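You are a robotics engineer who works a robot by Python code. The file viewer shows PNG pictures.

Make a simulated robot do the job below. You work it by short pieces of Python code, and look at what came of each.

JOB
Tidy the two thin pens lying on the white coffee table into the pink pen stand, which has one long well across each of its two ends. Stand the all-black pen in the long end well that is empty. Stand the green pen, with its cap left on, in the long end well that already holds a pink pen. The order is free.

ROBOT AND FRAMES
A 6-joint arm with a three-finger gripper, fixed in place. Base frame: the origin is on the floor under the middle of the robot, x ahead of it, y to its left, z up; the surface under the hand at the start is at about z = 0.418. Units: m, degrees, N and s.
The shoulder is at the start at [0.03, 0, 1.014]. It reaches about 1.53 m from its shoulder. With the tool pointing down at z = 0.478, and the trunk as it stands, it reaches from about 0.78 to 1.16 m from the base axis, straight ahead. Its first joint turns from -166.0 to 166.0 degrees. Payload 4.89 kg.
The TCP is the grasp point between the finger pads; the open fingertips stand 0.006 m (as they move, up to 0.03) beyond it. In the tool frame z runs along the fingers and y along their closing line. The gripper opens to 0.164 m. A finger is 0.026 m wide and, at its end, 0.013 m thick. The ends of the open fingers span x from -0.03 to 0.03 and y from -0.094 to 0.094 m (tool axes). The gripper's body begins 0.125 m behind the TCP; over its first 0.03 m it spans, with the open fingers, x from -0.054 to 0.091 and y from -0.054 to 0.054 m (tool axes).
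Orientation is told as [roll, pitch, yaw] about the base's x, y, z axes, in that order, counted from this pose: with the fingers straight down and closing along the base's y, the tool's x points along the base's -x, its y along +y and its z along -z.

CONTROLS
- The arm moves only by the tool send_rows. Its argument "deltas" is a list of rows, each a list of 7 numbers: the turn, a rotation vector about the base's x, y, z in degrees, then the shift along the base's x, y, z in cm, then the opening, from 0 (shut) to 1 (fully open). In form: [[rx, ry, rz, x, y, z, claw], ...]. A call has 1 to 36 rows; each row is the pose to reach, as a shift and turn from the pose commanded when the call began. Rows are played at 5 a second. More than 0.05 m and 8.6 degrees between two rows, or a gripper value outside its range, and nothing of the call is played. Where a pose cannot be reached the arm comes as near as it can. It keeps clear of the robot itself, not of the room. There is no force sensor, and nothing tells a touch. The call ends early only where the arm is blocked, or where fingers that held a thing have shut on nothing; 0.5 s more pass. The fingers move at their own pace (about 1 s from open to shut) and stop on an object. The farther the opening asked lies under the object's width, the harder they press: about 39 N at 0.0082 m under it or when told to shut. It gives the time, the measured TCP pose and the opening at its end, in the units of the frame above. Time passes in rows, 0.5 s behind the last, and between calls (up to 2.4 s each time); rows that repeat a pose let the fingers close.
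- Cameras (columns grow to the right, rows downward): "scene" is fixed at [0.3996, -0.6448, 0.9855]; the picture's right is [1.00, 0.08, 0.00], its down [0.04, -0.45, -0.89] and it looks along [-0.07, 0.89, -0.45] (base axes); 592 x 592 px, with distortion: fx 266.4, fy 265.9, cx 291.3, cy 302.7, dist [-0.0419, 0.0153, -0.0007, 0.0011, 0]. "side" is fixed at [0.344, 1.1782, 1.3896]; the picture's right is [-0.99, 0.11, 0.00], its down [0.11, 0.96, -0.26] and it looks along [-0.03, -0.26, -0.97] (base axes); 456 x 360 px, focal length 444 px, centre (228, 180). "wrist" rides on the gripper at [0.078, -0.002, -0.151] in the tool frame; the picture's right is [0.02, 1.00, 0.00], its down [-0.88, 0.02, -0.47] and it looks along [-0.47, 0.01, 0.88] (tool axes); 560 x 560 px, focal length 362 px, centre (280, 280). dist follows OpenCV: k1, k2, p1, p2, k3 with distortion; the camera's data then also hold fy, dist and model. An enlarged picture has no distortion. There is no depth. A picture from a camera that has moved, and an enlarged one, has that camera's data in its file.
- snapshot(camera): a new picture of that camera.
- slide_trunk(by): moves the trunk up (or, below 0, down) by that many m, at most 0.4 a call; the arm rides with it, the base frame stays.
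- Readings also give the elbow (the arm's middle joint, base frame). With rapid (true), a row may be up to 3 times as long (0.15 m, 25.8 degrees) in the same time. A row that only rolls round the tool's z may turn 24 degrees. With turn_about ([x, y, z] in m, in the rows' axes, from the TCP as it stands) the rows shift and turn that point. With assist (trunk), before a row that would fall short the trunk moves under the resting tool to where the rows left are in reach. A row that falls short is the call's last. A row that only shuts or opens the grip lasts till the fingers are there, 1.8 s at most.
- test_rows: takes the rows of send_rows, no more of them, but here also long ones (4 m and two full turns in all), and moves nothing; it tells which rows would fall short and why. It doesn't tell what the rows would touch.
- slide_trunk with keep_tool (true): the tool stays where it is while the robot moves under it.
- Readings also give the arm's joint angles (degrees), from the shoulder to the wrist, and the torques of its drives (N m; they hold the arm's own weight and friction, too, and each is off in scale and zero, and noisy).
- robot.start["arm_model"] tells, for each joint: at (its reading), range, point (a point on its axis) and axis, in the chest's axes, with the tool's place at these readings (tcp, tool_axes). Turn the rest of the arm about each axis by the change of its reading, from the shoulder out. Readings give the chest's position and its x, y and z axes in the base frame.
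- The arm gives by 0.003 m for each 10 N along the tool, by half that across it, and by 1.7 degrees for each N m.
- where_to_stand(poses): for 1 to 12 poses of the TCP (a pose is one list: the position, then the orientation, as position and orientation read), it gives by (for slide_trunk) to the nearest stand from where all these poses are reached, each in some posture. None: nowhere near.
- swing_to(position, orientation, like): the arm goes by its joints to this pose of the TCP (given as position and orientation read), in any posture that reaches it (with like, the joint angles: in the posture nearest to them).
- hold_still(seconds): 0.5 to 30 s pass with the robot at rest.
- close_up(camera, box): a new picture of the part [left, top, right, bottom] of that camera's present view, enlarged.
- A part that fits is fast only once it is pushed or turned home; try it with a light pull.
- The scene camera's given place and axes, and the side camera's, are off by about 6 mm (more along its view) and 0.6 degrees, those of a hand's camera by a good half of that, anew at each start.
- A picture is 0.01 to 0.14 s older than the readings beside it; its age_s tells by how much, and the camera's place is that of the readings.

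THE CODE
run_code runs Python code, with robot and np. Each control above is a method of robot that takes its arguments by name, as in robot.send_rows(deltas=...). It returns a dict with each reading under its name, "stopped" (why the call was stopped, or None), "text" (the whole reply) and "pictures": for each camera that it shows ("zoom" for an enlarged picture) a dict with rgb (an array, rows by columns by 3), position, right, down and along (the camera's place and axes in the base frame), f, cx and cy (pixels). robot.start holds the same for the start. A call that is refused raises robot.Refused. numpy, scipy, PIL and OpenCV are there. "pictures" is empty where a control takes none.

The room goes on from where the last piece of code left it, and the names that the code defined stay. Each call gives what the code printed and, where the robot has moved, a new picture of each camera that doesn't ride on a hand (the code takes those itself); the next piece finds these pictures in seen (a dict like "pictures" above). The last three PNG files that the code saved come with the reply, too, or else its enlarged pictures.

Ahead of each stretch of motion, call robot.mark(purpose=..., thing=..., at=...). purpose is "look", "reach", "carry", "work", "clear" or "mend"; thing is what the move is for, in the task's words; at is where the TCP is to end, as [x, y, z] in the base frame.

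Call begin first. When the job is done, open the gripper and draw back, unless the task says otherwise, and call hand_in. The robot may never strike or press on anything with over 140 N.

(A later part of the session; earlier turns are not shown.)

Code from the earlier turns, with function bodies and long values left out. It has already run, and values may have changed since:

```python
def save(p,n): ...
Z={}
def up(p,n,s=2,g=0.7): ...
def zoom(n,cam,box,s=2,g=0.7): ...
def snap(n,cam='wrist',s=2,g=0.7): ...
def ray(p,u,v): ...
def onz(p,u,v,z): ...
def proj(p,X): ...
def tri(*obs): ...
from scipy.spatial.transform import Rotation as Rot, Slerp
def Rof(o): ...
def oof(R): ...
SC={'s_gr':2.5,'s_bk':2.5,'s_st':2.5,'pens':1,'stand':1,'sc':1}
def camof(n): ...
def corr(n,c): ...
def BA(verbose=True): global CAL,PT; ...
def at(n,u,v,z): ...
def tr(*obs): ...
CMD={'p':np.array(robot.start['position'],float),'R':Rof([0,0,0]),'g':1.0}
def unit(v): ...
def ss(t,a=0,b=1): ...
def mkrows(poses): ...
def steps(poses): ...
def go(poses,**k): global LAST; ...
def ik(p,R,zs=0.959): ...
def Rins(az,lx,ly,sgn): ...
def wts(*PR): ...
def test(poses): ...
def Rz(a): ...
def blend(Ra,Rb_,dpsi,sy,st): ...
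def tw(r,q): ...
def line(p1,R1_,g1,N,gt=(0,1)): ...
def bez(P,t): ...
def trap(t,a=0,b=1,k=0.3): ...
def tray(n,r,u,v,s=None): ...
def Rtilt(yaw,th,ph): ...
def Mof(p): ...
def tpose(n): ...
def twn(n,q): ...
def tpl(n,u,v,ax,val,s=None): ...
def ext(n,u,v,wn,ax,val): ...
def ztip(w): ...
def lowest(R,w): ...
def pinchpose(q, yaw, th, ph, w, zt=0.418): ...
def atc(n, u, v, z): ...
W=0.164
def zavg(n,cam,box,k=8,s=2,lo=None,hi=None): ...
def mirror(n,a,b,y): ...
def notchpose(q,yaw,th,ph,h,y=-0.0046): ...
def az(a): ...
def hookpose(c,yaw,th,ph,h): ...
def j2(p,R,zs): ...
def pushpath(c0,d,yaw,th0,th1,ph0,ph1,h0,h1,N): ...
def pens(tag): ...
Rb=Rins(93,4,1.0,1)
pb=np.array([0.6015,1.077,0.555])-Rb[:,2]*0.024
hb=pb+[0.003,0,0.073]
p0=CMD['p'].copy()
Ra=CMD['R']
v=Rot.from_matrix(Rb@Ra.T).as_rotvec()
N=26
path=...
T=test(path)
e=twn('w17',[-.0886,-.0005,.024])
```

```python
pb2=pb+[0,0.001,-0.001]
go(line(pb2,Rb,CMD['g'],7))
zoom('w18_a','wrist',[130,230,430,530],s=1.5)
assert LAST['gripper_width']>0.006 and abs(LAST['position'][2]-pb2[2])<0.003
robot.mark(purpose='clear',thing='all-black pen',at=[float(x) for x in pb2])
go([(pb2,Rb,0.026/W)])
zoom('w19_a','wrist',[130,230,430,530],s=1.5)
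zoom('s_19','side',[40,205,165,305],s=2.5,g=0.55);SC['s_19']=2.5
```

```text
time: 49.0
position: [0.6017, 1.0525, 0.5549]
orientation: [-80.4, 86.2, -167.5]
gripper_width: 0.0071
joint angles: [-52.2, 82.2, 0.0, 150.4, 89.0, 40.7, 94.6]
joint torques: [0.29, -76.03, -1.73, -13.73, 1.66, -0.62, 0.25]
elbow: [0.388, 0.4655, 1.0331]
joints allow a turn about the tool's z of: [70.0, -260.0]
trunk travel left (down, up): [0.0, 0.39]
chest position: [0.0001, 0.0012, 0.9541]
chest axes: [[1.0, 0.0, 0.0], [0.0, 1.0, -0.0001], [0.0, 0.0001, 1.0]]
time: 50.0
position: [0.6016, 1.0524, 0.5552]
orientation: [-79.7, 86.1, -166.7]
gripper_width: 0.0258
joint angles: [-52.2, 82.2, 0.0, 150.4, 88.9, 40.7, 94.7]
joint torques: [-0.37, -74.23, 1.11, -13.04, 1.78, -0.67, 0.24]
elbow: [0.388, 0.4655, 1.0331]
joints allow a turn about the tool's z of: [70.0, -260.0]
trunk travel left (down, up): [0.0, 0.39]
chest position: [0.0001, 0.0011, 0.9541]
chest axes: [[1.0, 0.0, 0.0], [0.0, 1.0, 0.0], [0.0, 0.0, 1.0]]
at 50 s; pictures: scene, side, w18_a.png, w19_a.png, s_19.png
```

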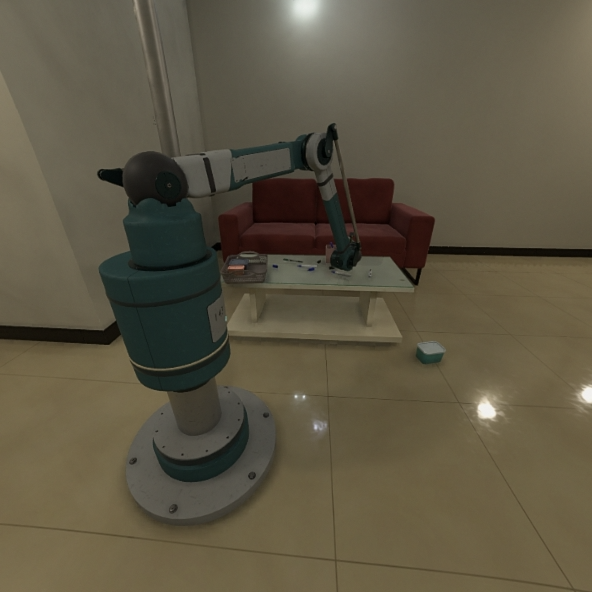

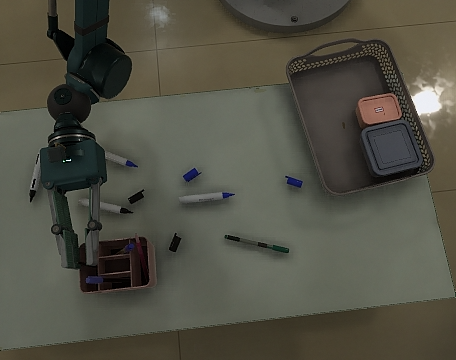

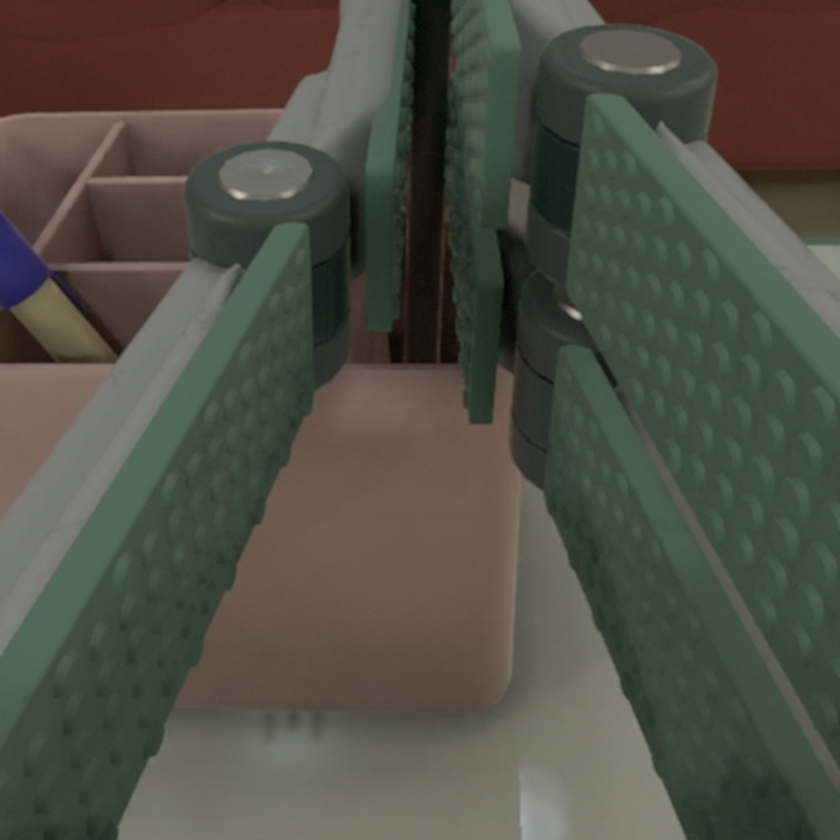

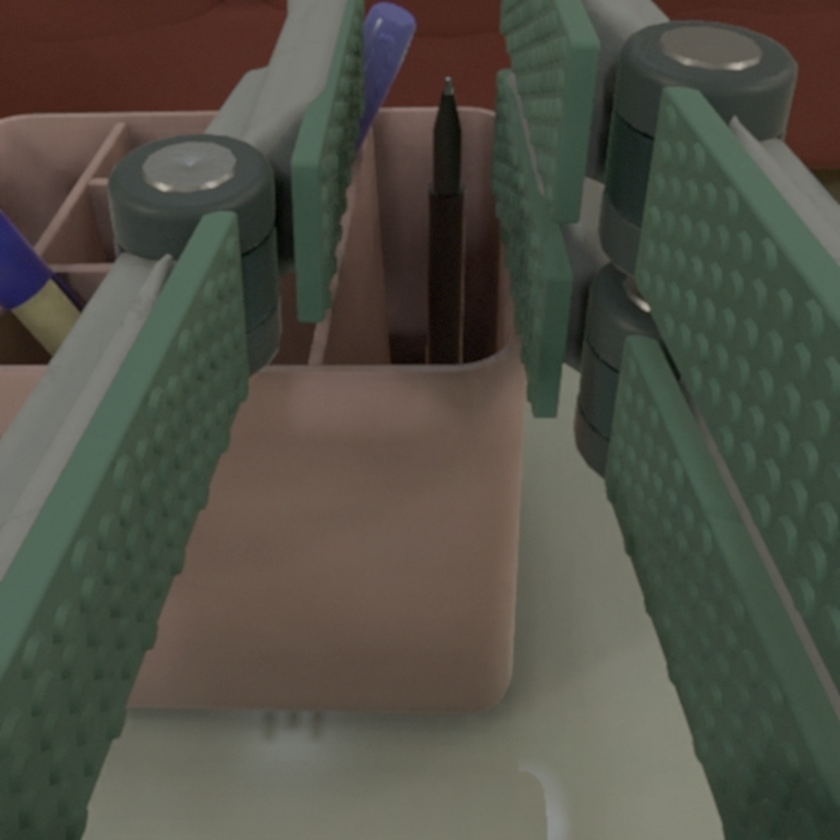

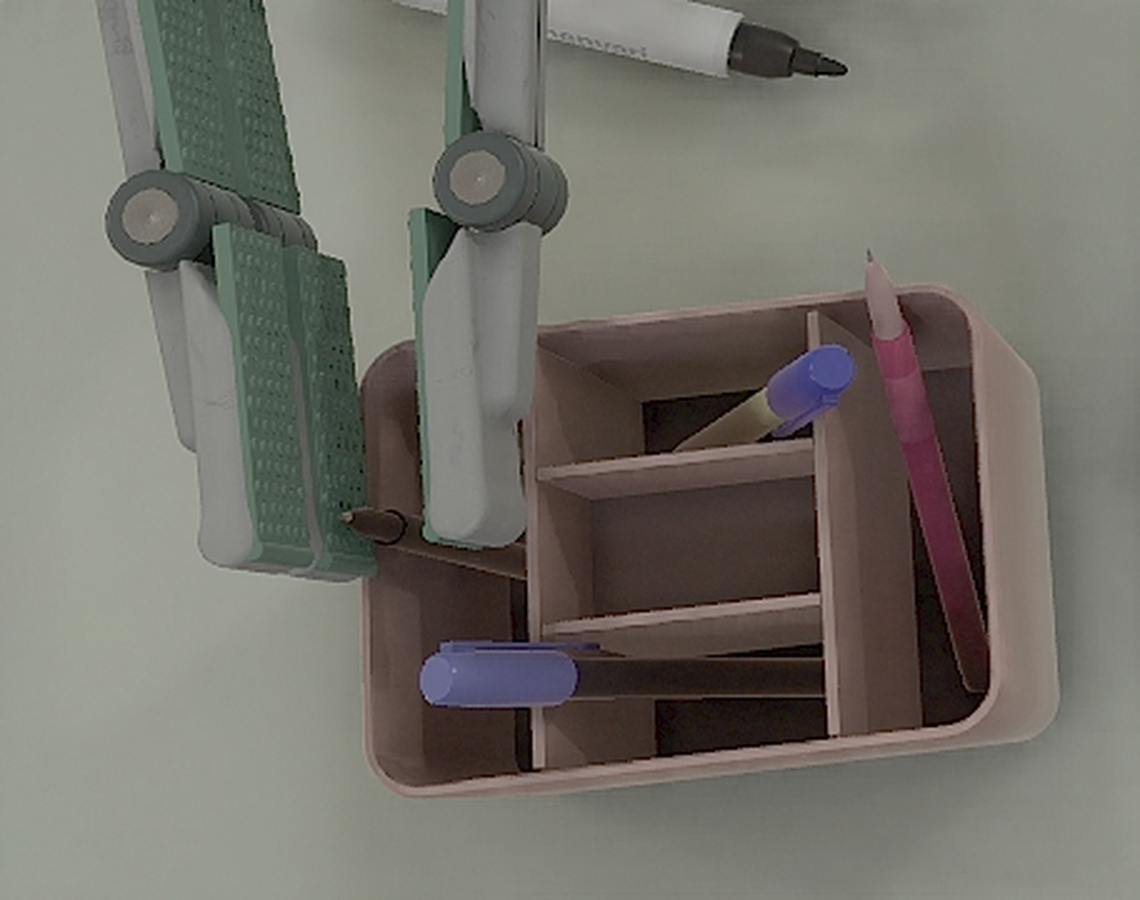

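```python
zoom('w20_a','wrist',[130,230,430,530],s=1.5);SC['w20_a']=1.5
zoom('s_20','side',[40,205,165,305],s=2,g=0.55)
zoom('s_gr2','side',[219,214,295,274],s=2.5,g=0.55)
gd=PT['gend']-PT['gcap'];gd[2]=0;Lg=np.linalg.norm(gd);gd=unit(gd);yawg=np.degrees(np.arctan2(gd[1],gd[0]));gg=PT['gcap']+gd*0.019;print(Lg,yawg,gg)
Rgg=Rof([0,0,yawg]);hv=np.array([gg[0]+.0008,gg[1]+.001,0.472])
p0=CMD['p'].copy();Ra=CMD['R'];v=Rot.from_matrix(Rgg@Ra.T).as_rotvec();N=24
path=[(bez([p0,p0+[0,-0.06,0.17],hv+[0.02,0,0.17],hv],trap(t)),Rot.from_rotvec(v*trap(t,0.12,.93,.25)).as_matrix()@Ra,CMD['g']) for t in np.linspace(0,1,N+1)[1:]]
def clear(p,R,w=0.026):
    pts=np.array([p+R@[x,y,z] for x in (-.03,0,.03) for y in (-w/2-.02,0,w/2+.02) for z in (.03,0,-.04,-.09)])
    lo,hi=np.array([.483,1.024,.418]),np.array([.62,1.13,.557])
    return np.linalg.norm(np.maximum(0,np.maximum(lo-pts,pts-hi)),axis=1).min()
for p,R,_ in path: print(p.round(3),round(clear(p,R),3),round(p[2]+lowest(R,.026),3),ik(p,R,.9542)[0])
print(steps(path),test(path))
```

```text
0.14161311726318818 -18.855096351121205 [0.2172 1.0749 0.4239]
[0.603 1.053 0.556] 0.0 0.525 [-52.1  82.1 150.3  88.8  40.9  95. ]
[0.602 1.051 0.563] 0.0 0.531 [-52.1  81.5 150.4  88.8  41.   95. ]
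[0.601 1.048 0.572] 0.0 0.541 [-52.   80.4 150.5  88.8  41.1  95. ]
[0.598 1.044 0.585] 0.0 0.553 [-51.9  78.8 150.6  87.8  41.7  95.2]
[0.592 1.04  0.599] 0.009 0.567 [-51.8  76.6 150.3  85.3  43.1  95.8]
[0.581 1.036 0.614] 0.024 0.581 [-51.8  73.9 149.7  81.3  45.3  96.5]
[0.564 1.033 0.628] 0.035 0.594 [-52.1  70.9 148.7  76.1  48.   97.3]
[0.54  1.032 0.639] 0.042 0.604 [-52.8  67.7 147.2  69.8  51.2  97.9]
[0.513 1.033 0.646] 0.046 0.61 [-54.1  64.9 145.6  63.2  54.2  98.4]
[0.483 1.035 0.648] 0.051 0.611 [-55.7  62.6 143.9  56.7  57.   99. ]
[0.451 1.038 0.646] 0.055 0.609 [-57.8  60.9 142.3  50.2  59.6  99.6]
[0.418 1.042 0.641] 0.059 0.604 [-60.2  59.7 140.7  43.8  62.2 100.2]
[0.384 1.047 0.632] 0.076 0.595 [-62.8  59.1 139.1  37.5  64.8 101. ]
[0.352 1.053 0.619] 0.101 0.582 [-65.5  59.2 137.5  31.4  67.7 101.6]
[0.321 1.058 0.603] 0.126 0.567 [-68.3  60.  136.   25.5  70.9 102.2]
[0.292 1.063 0.585] 0.15 0.55 [-71.1  61.4 134.6  19.8  74.3 102.4]
[0.267 1.068 0.563] 0.172 0.529 [-73.7  63.5 133.1  14.5  78.1 102.3]
[0.248 1.071 0.542] 0.19 0.509 [-76.   66.  131.6   9.5  82.  101.6]
[0.235 1.074 0.522] 0.205 0.49 [-77.7  68.5 130.5   5.6  85.2 100.7]
[0.226 1.075 0.505] 0.215 0.474 [-78.9  70.7 129.7   2.7  87.7  99.9]
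[0.222 1.076 0.491] 0.222 0.461 [-79.7  72.4 129.3   0.9  89.2  99.2]
[0.219 1.076 0.48 ] 0.225 0.451 [-80.   73.4 129.2   0.1  90.   98.9]
[0.218 1.076 0.474] 0.226 0.445 [-80.1  73.9 129.4  -0.   90.   98.9]
[0.218 1.076 0.472] 0.226 0.443 [-80.1  74.1 129.5  -0.   90.   98.9]
(np.float64(0.03543891785150158), np.float64(7.5264105321377635)) every row is in reach
at 50 s; pictures: scene, side, w20_a.png, s_20.png, s_gr2.png
```

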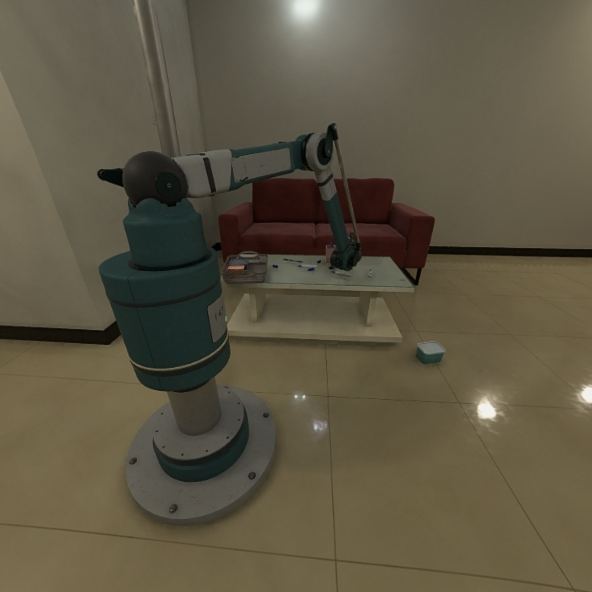

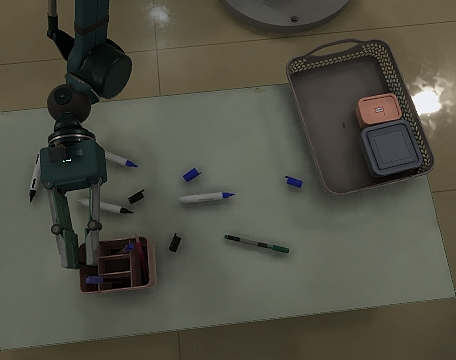

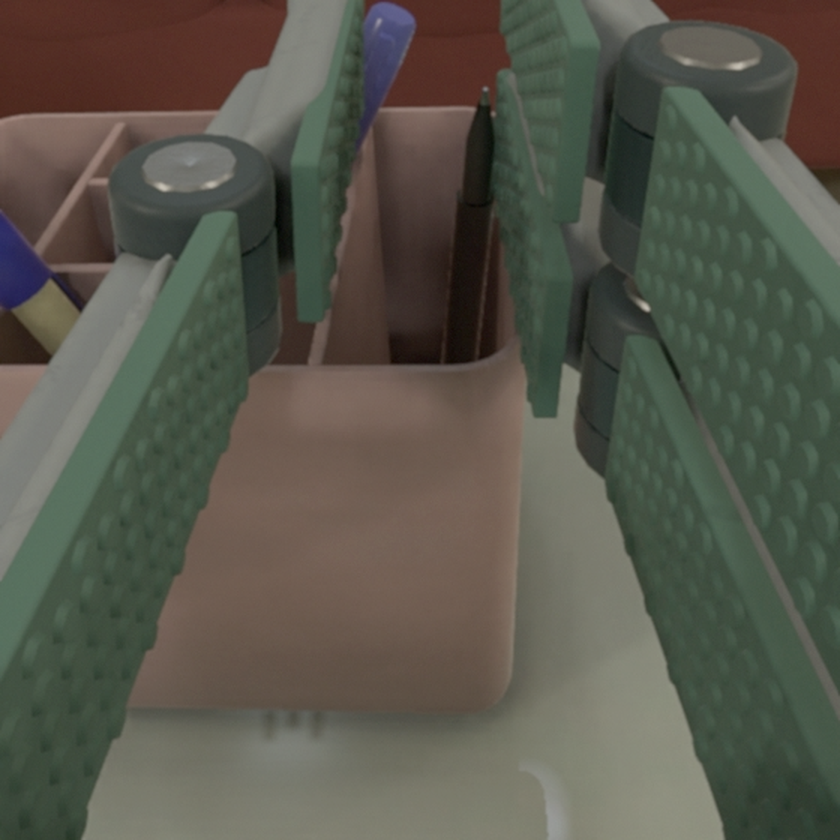

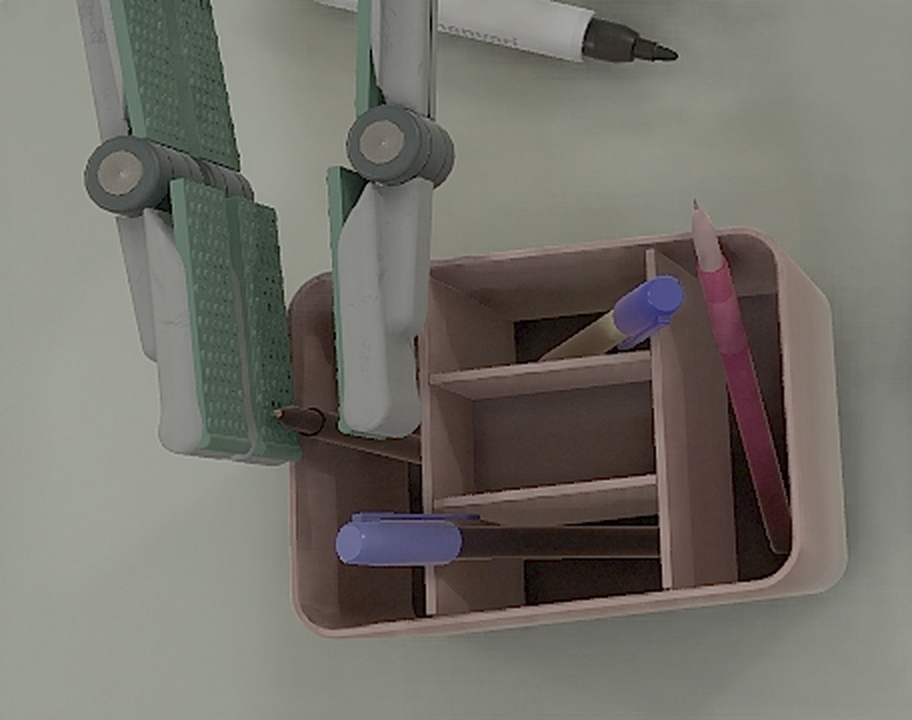

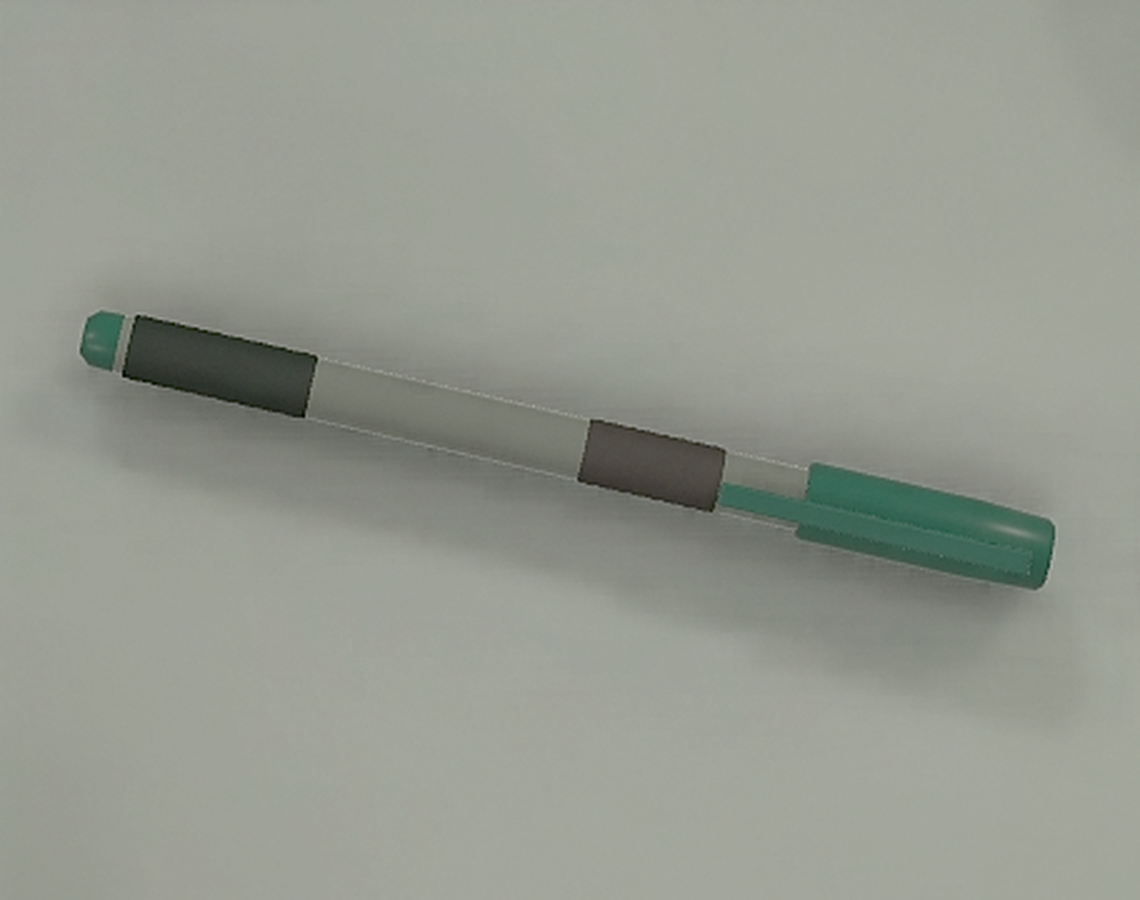

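```python
path=[(bez([p0,p0+[0.025,-0.04,0.17],hv+[0.02,0,0.17],hv],trap(t)),Rot.from_rotvec(v*trap(t,0.14,.93,.25)).as_matrix()@Ra,CMD['g']) for t in np.linspace(0,1,N+1)[1:]]
T=test(path);print(steps(path));assert T.startswith('every')
robot.mark(purpose='reach',thing='green pen',at=[float(hv[0]),float(hv[1]),0.446])
go(path)
zoom('w21_a','wrist',[135,140,435,440])
zoom('s_21','side',[66,222,166,302],s=2.5,g=0.55);SC['s_21']=2.5
zoom('c_21','scene',[275,225,355,285])
print(tpose('w21_a')[0],CMD['p'])
```

```text
(np.float64(0.03659555467841406), np.float64(7.716952570926075))
time: 55.3
position: [0.2165, 1.0743, 0.4734]
orientation: [-0.1, 0.0, -19.0]
gripper_width: 0.0258
joint angles: [-80.1, 73.9, 0.0, 129.6, 0.0, 89.9, 99.1]
joint torques: [-1.64, -80.39, 0.45, -16.0, -0.38, -0.57, 0.37]
elbow: [0.1257, 0.5606, 1.1176]
joints allow a turn about the tool's z of: [70.0, -270.0]
trunk travel left (down, up): [0.0, 0.39]
chest position: [0.0001, 0.0011, 0.9541]
chest axes: [[1.0, 0.0, 0.0], [0.0, 1.0, 0.0], [0.0, 0.0, 1.0]]
[0.2184 1.0755 0.4735] [0.218  1.0759 0.472 ]
at 55 s; pictures: scene, side, w21_a.png, s_21.png, c_21.png
```

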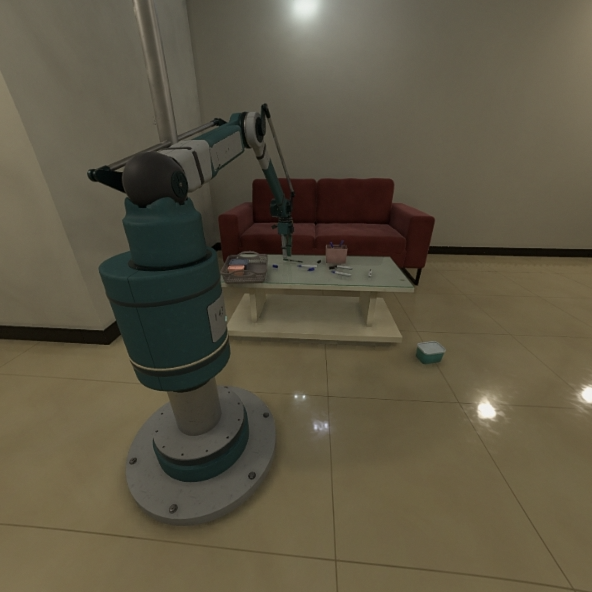

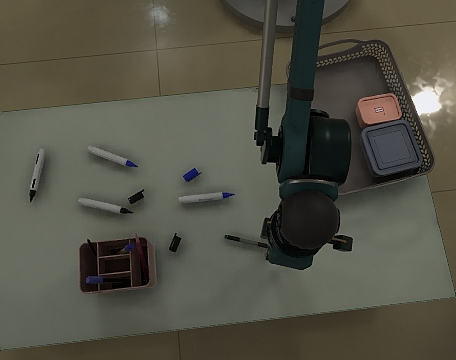

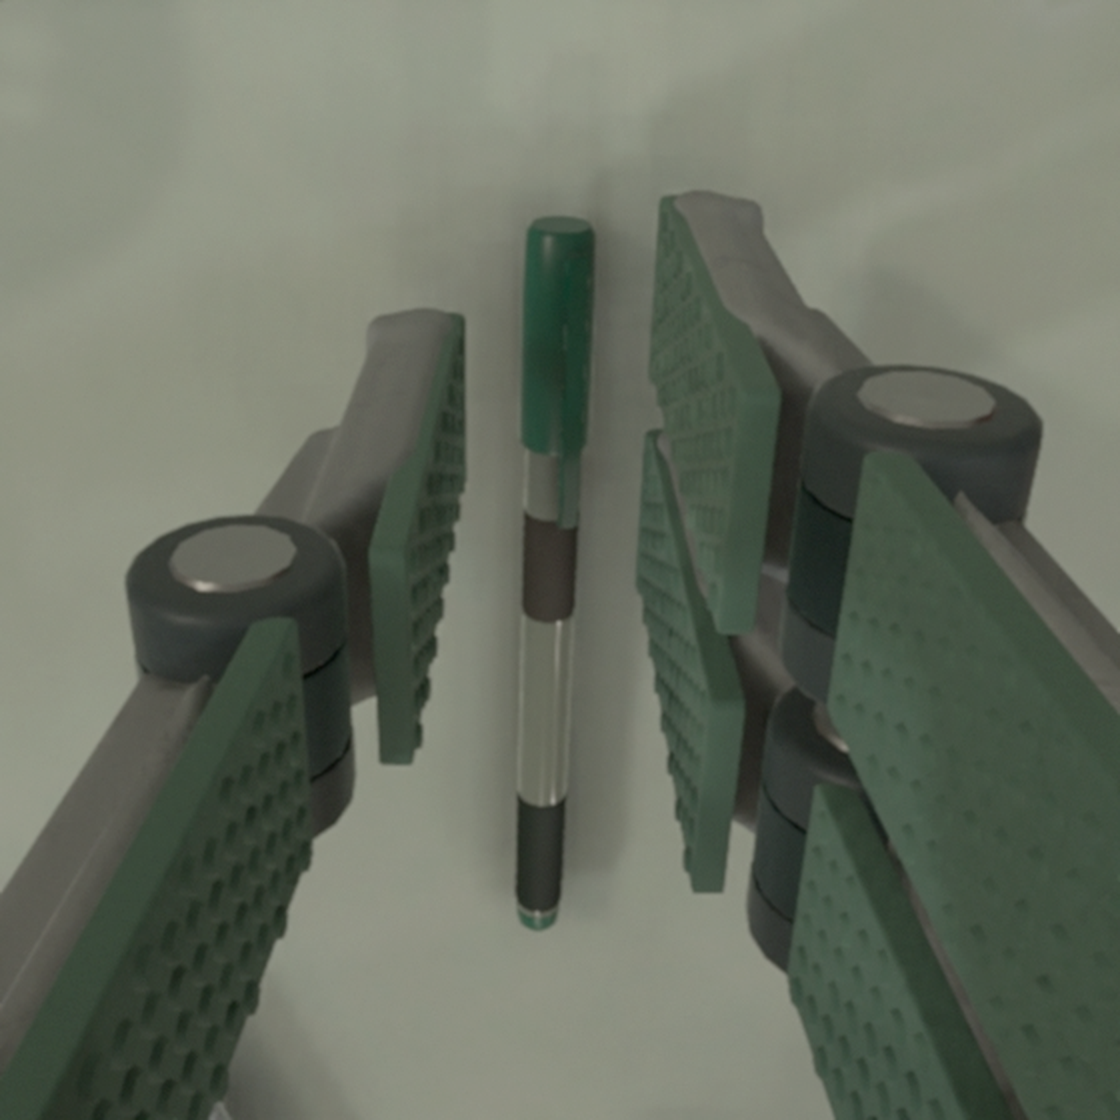

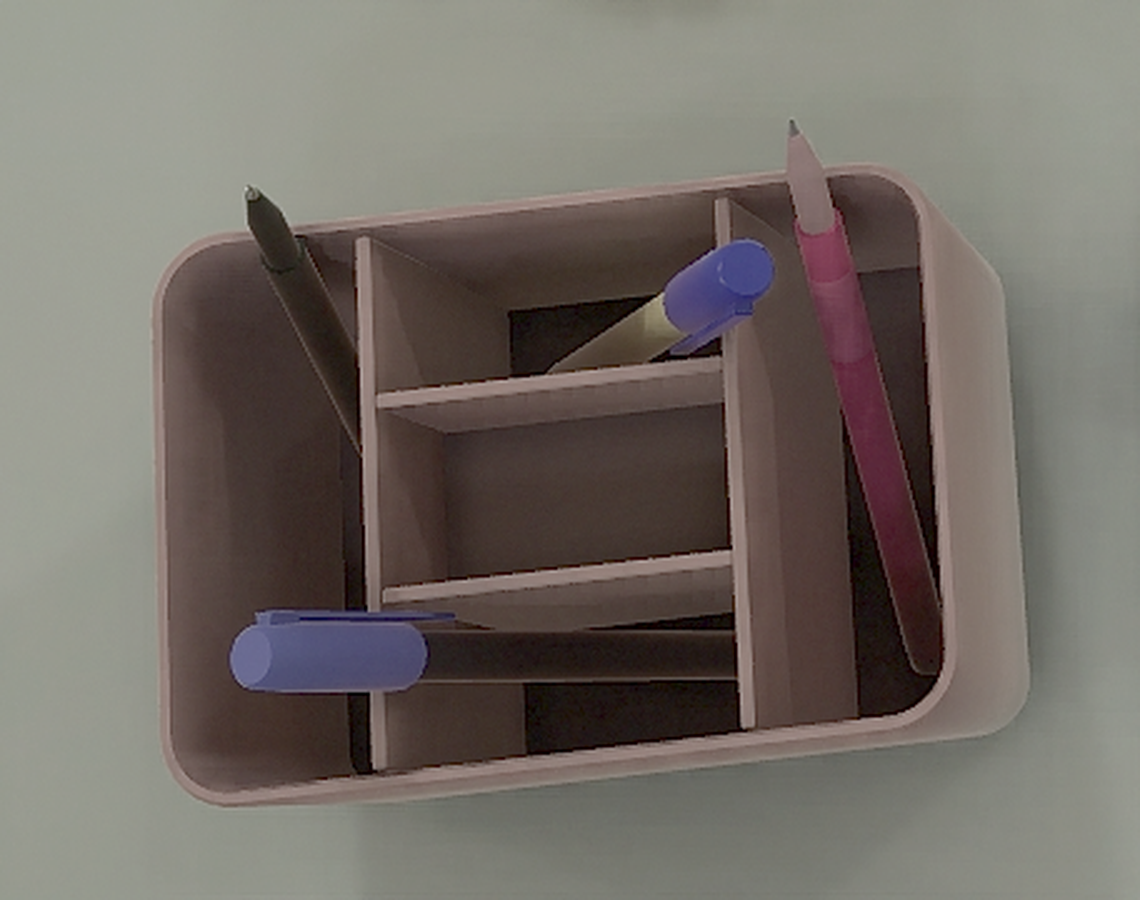

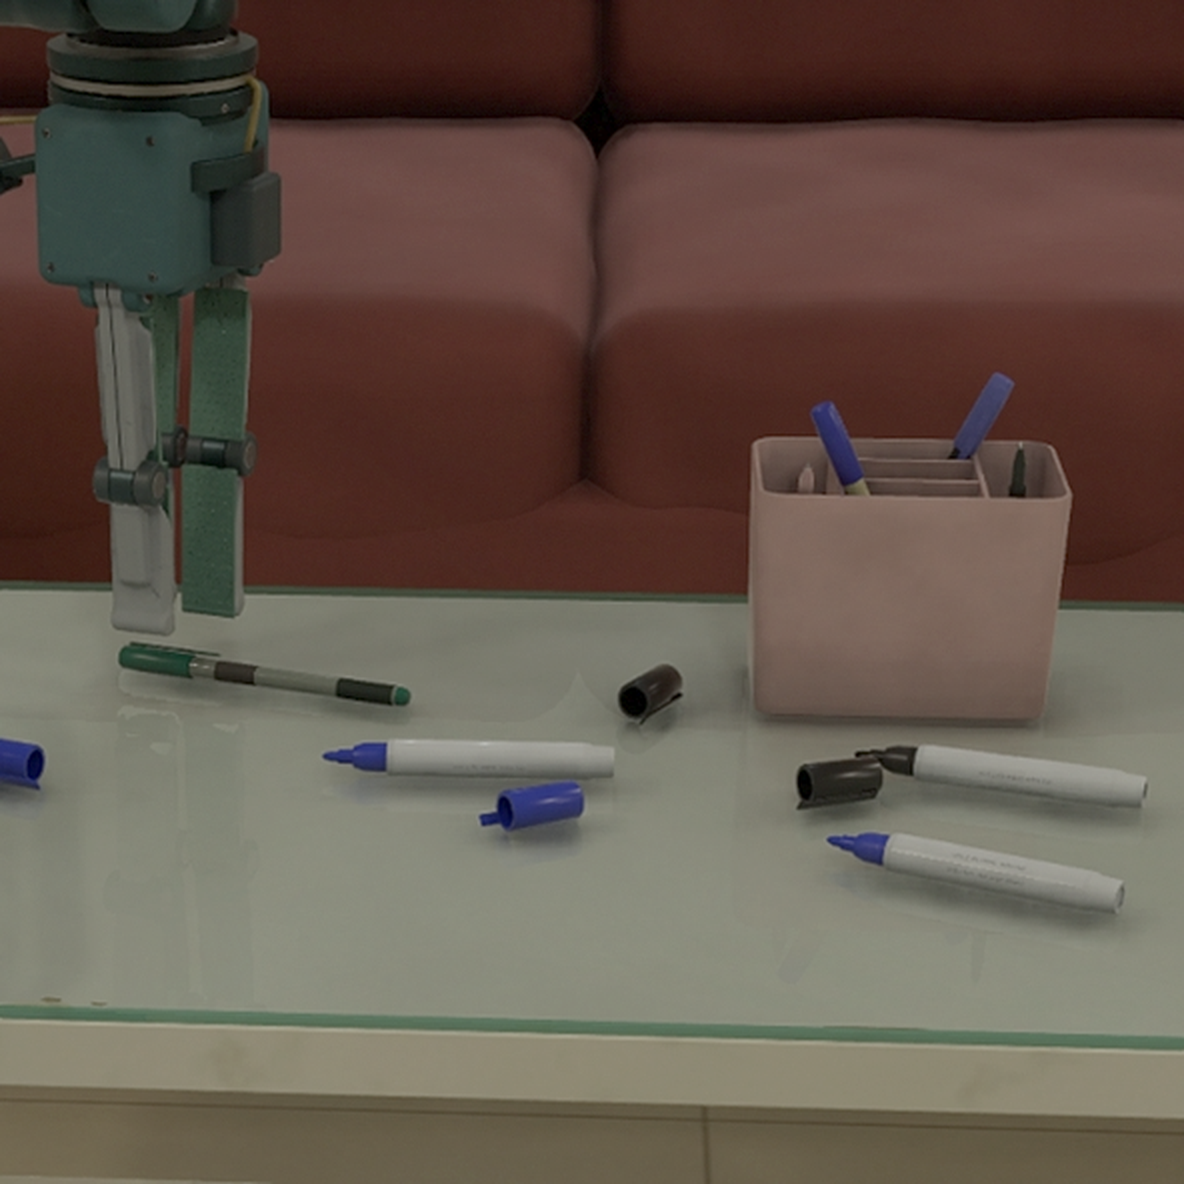

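```python
a,c=atc('w21_a',561,226,.4238),atc('w21_a',538,920,.4227);ce=atc('w21_a',554,442,.4238)
d=c-a;d[2]=0;print(a,c,np.linalg.norm(d),np.linalg.norm(ce-a));gd=unit(d);yawg=np.degrees(np.arctan2(gd[1],gd[0]));g=a+gd*.0185;print(yawg,CMD['R'].T@(g-CMD['p']))
Rgg=Rof([0,0,yawg]);pu=np.array([g[0],g[1],0.4457])
go(line(pu,Rgg,0.022/W,4,(0,.5))+[(pu,Rgg,0.007/W)])
zoom('w22_a','wrist',[135,140,435,440])
def pens(tag):
    out=[]
    for k,box in (('t',[238,200,332,294]),('e',[233,340,327,434])):
        p=robot.close_up(camera='wrist',box=box)['pictures']['zoom'];Z['w'+tag+k]=p;out.append(np.asarray(p['rgb']))
    return np.hstack(out)
I0=pens('22');up({'rgb':I0},'cmp.png',1.1)
print('wall rim',at('s_st',956,450,.517),'outer bottom',at('s_st',1055,480,.418),'pink',at('s_st',798,61,.534),at('s_st',952,680,.425),'div',at('s_st',737,450,.517))
```

```text
[0.198  1.0827 0.4238] [0.3315 1.0368 0.4227] 0.14119318228301575 0.03543351452493394
-18.981025414850112 [ 0.0027 -0.0001  0.0482]
time: 57.8
position: [0.2156, 1.0756, 0.4458]
orientation: [0.0, 0.0, -19.0]
gripper_width: 0.0107
joint angles: [-80.2, 75.9, 0.0, 130.5, 0.0, 89.9, 99.2]
joint torques: [-0.64, -80.9, -1.05, -17.54, -0.47, -0.49, 0.35]
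elbow: [0.1259, 0.5683, 1.1007]
joints allow a turn about the tool's z of: [70.0, -270.0]
trunk travel left (down, up): [0.0, 0.39]
chest position: [0.0001, 0.0011, 0.9541]
chest axes: [[1.0, 0.0, 0.0], [0.0, 1.0, 0.0], [0.0, 0.0, 1.0]]
wall rim [0.4857 1.0847 0.517 ] outer bottom [0.4861 1.0807 0.418 ] pink [0.5031 1.0267 0.534 ] [0.5038 1.1118 0.425 ] div [0.5183 1.0812 0.517 ]
at 58 s; pictures: scene, side, w22_a.png, cmp.png
```

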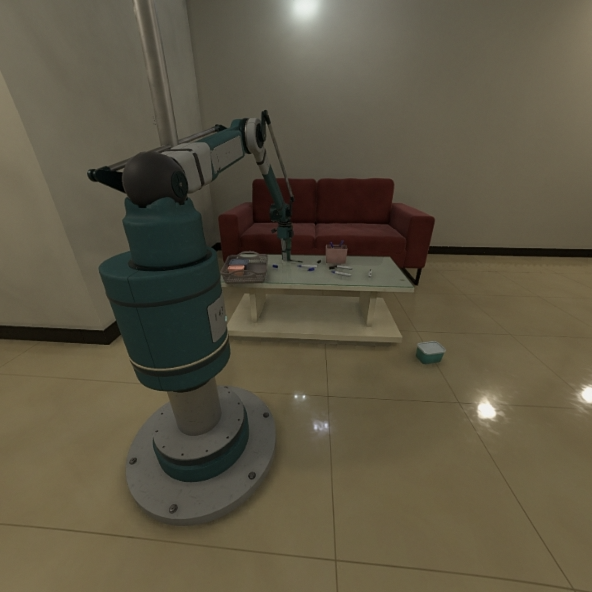

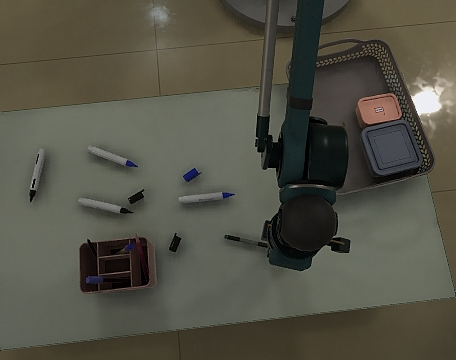

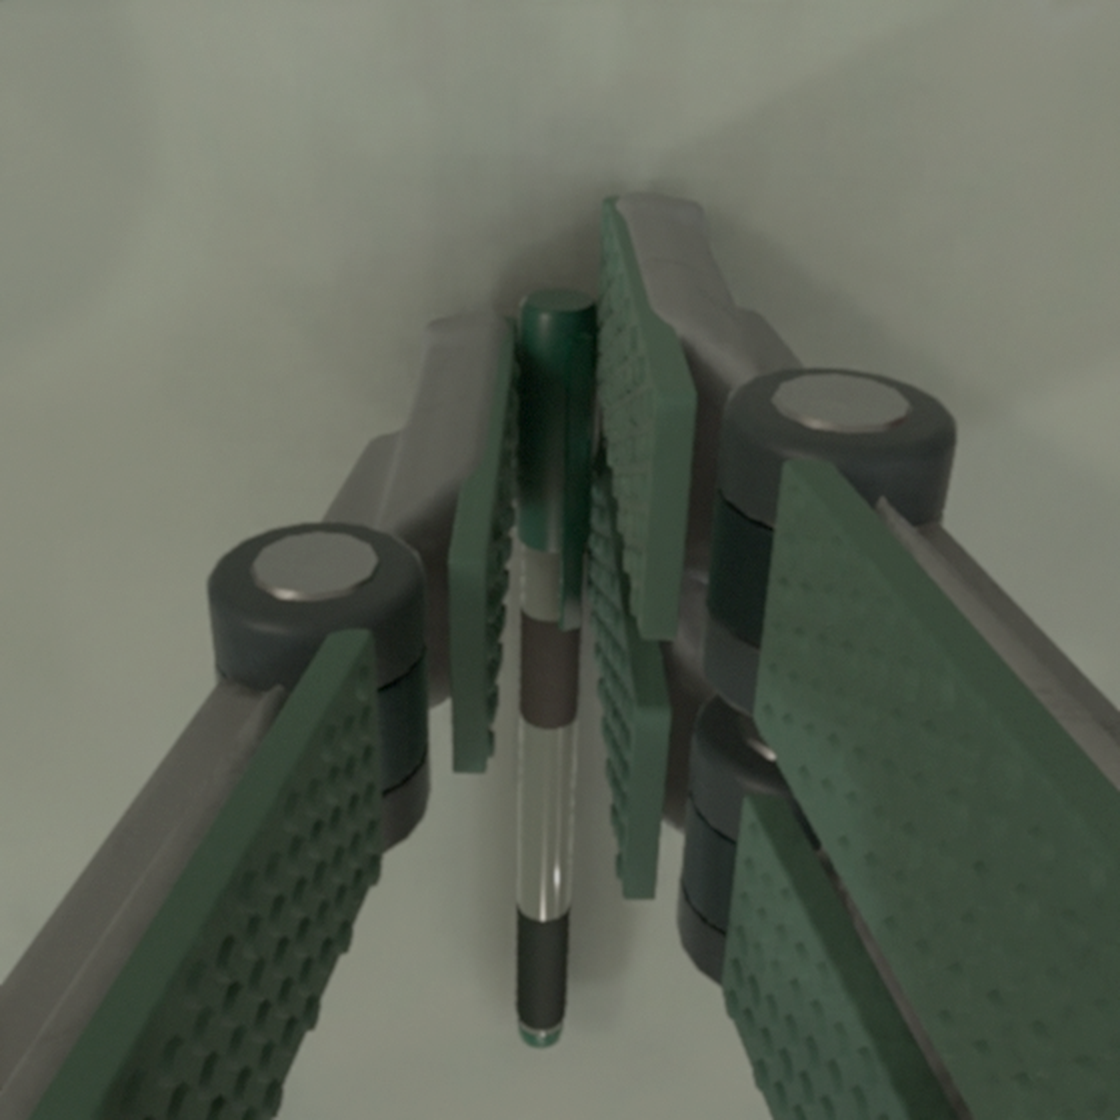

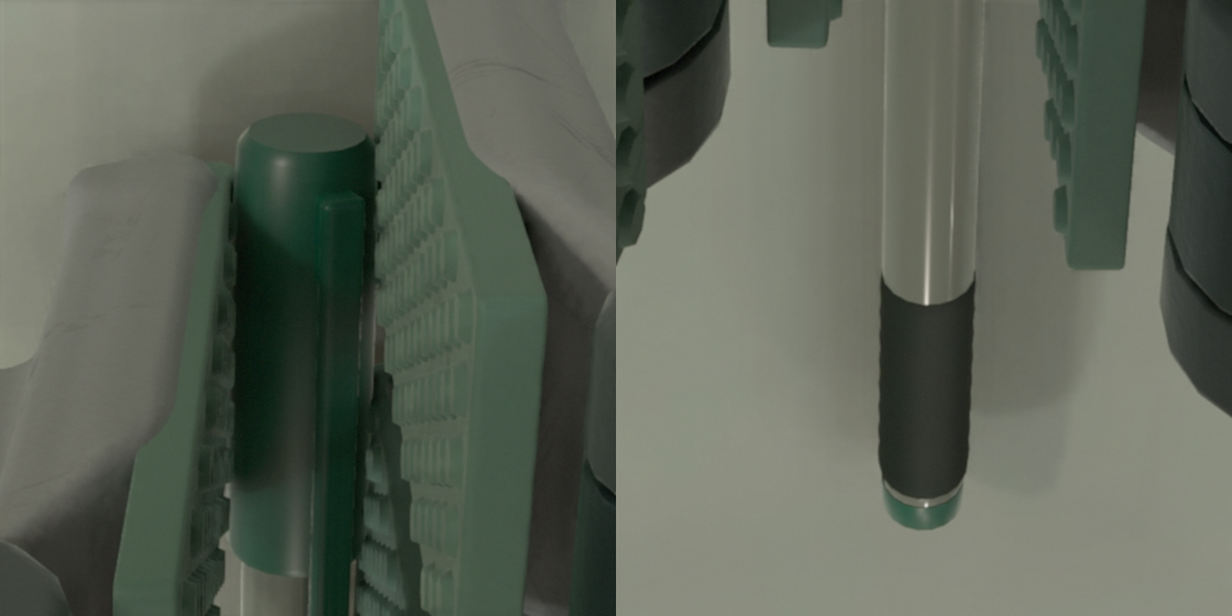

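```python
a,b=tpl('w22_a',559,302,2,.0223),tpl('w22_a',540,1039,2,.0233);print(a,b,np.linalg.norm(a-b))
ge=b
Rg=Rins(90,0.5,15,1);pg=np.array([0.4935+.0003,1.088+.001,0.4525])-Rg@ge;print(pg,ik(pg,Rg,.9542))
for q in ([-.031,.023,-.044],[-.031,.023,-.033],[-.03,.012,-.04],[-.03,.012,.028]): print(pg+Rg@q)
robot.mark(purpose='carry',thing='green pen to the end well with the pink pen',at=[float(x) for x in pg])
go(line(CMD['p']+[0.003,0,0.035],CMD['R'],CMD['g'],4))
I1=pens('23')
up({'rgb':np.vstack([I0,I1])},'cmp.png',1.1)
```

```text
[ 0.0185 -0.0004  0.0223] [-0.1237  0.0003  0.0233] 0.1421660298786469
[0.4946 1.0985 0.578 ] (array([-60.2,  72.6, 150.5,  61.8,  33.2, 114.7]), array([0.495, 0.812, 0.655]))
[0.5174 1.048  0.5592]
[0.5174 1.0586 0.5564]
[0.5064 1.0521 0.5593]
[0.5063 1.1178 0.5417]
time: 59.0
position: [0.218, 1.0755, 0.4814]
orientation: [0.0, 0.0, -19.0]
gripper_width: 0.0107
joint angles: [-80.1, 73.2, 0.0, 129.2, 0.0, 89.9, 99.1]
joint torques: [-1.12, -79.48, -0.57, -17.03, -0.14, -0.44, 0.5]
elbow: [0.1285, 0.5593, 1.1235]
joints allow a turn about the tool's z of: [70.0, -270.0]
trunk travel left (down, up): [0.0, 0.39]
chest position: [0.0001, 0.0011, 0.9541]
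chest axes: [[1.0, 0.0, 0.0], [0.0, 1.0, 0.0], [0.0, 0.0, 1.0]]
at 59 s; pictures: scene, side, cmp.png
```

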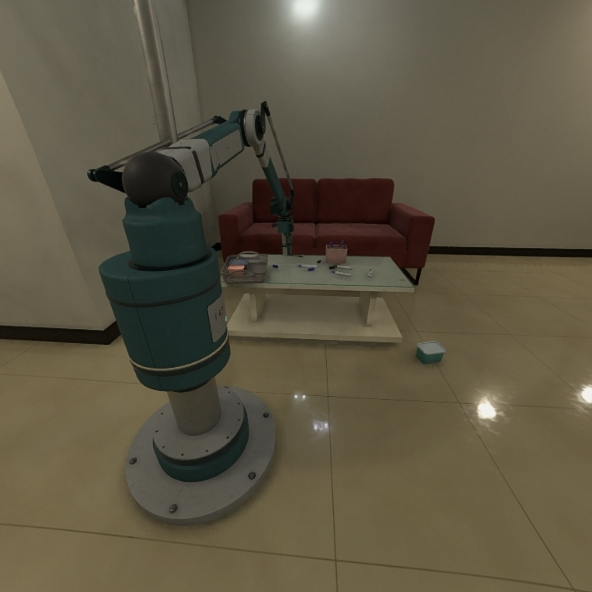

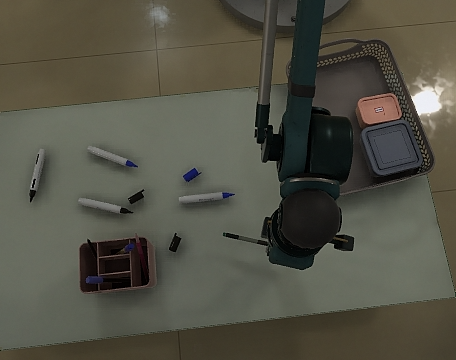

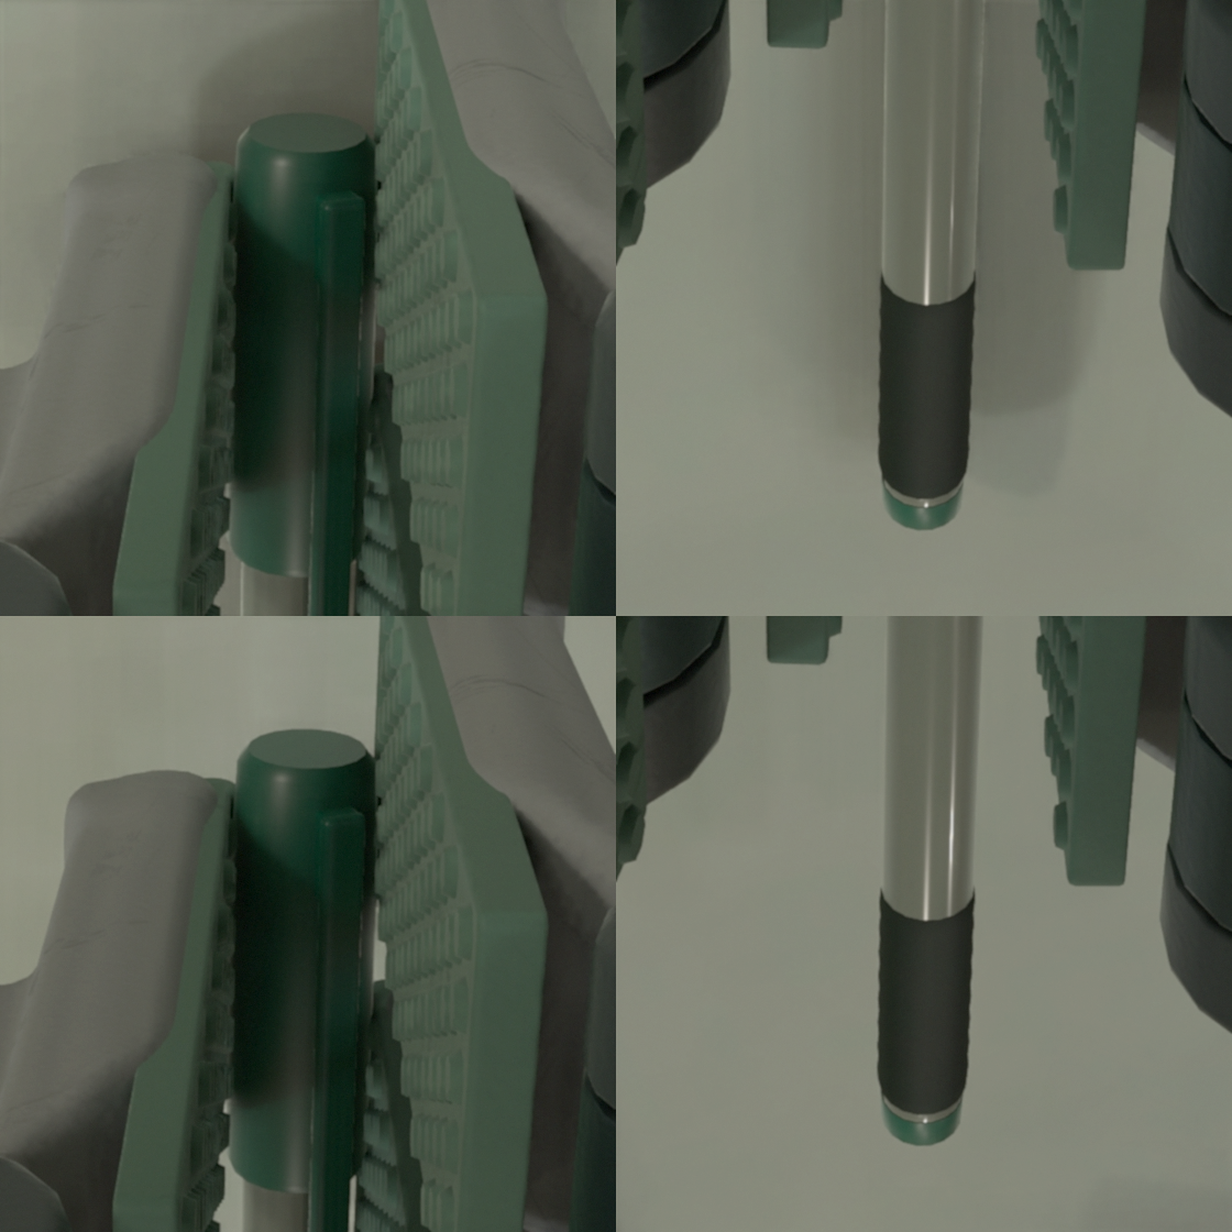

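```python
pg=np.array([0.4938,1.091,0.4575])-Rg@ge
hg=np.array([0.4975,1.106,0.538])-Rg@ge
p0=CMD['p'].copy();Ra=CMD['R'];v=Rot.from_matrix(Rg@Ra.T).as_rotvec();N=21
path=[(bez([p0,p0+[0.01,0,0.15],hg+[-0.10,0,0.075],hg],trap(t)),Rot.from_rotvec(v*trap(t,0.02,.97,.25)).as_matrix()@Ra,CMD['g']) for t in np.linspace(0,1,N+1)[1:]]
E=np.array([p+R@ge for p,R,_ in path]);print(E.round(3)[::2],steps(path))
assert E[:,2].min()>.45 and E[E[:,0]>.465][:,2].min()>.535 and np.linalg.norm(E-PT['b2'],axis=1).min()>.03
T=test(path+[(pg,Rg,0)]);assert T.startswith('every'),T
go(path)
zoom('w24_a','wrist',[160,300,400,540])
zoom('s_24','side',[80,222,190,312],s=2.5,g=0.55);SC['s_24']=2.5
zoom('c_24','scene',[305,215,355,265],s=1.5);SC['c_24']=1.5
print(tpose('w24_a')[0],CMD['p'])
```

```text
[[0.336 1.037 0.46 ]
 [0.335 1.033 0.473]
 [0.337 1.027 0.495]
 [0.348 1.026 0.525]
 [0.369 1.032 0.551]
 [0.396 1.043 0.567]
 [0.426 1.059 0.574]
 [0.457 1.078 0.569]
 [0.479 1.095 0.555]
 [0.492 1.104 0.543]
 [0.498 1.106 0.538]] (np.float64(0.028961848821207878), np.float64(6.668706701824568))
time: 63.6
position: [0.4981, 1.1148, 0.6646]
orientation: [-1.2, 74.9, -91.1]
gripper_width: 0.0107
joint angles: [-60.5, 66.2, 0.0, 145.6, 61.4, 32.9, 114.9]
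joint torques: [-0.9, -73.79, -0.15, -15.16, 1.05, -2.05, 0.41]
elbow: [0.3004, 0.4712, 1.195]
joints allow a turn about the tool's z of: [50.0, -280.0]
trunk travel left (down, up): [0.0, 0.39]
chest position: [0.0001, 0.0011, 0.9541]
chest axes: [[1.0, 0.0, 0.0], [0.0, 1.0, 0.0], [0.0, 0.0, 1.0]]
[0.4978 1.1151 0.6641] [0.4983 1.1155 0.6635]
at 64 s; pictures: scene, side, w24_a.png, s_24.png, c_24.png
```

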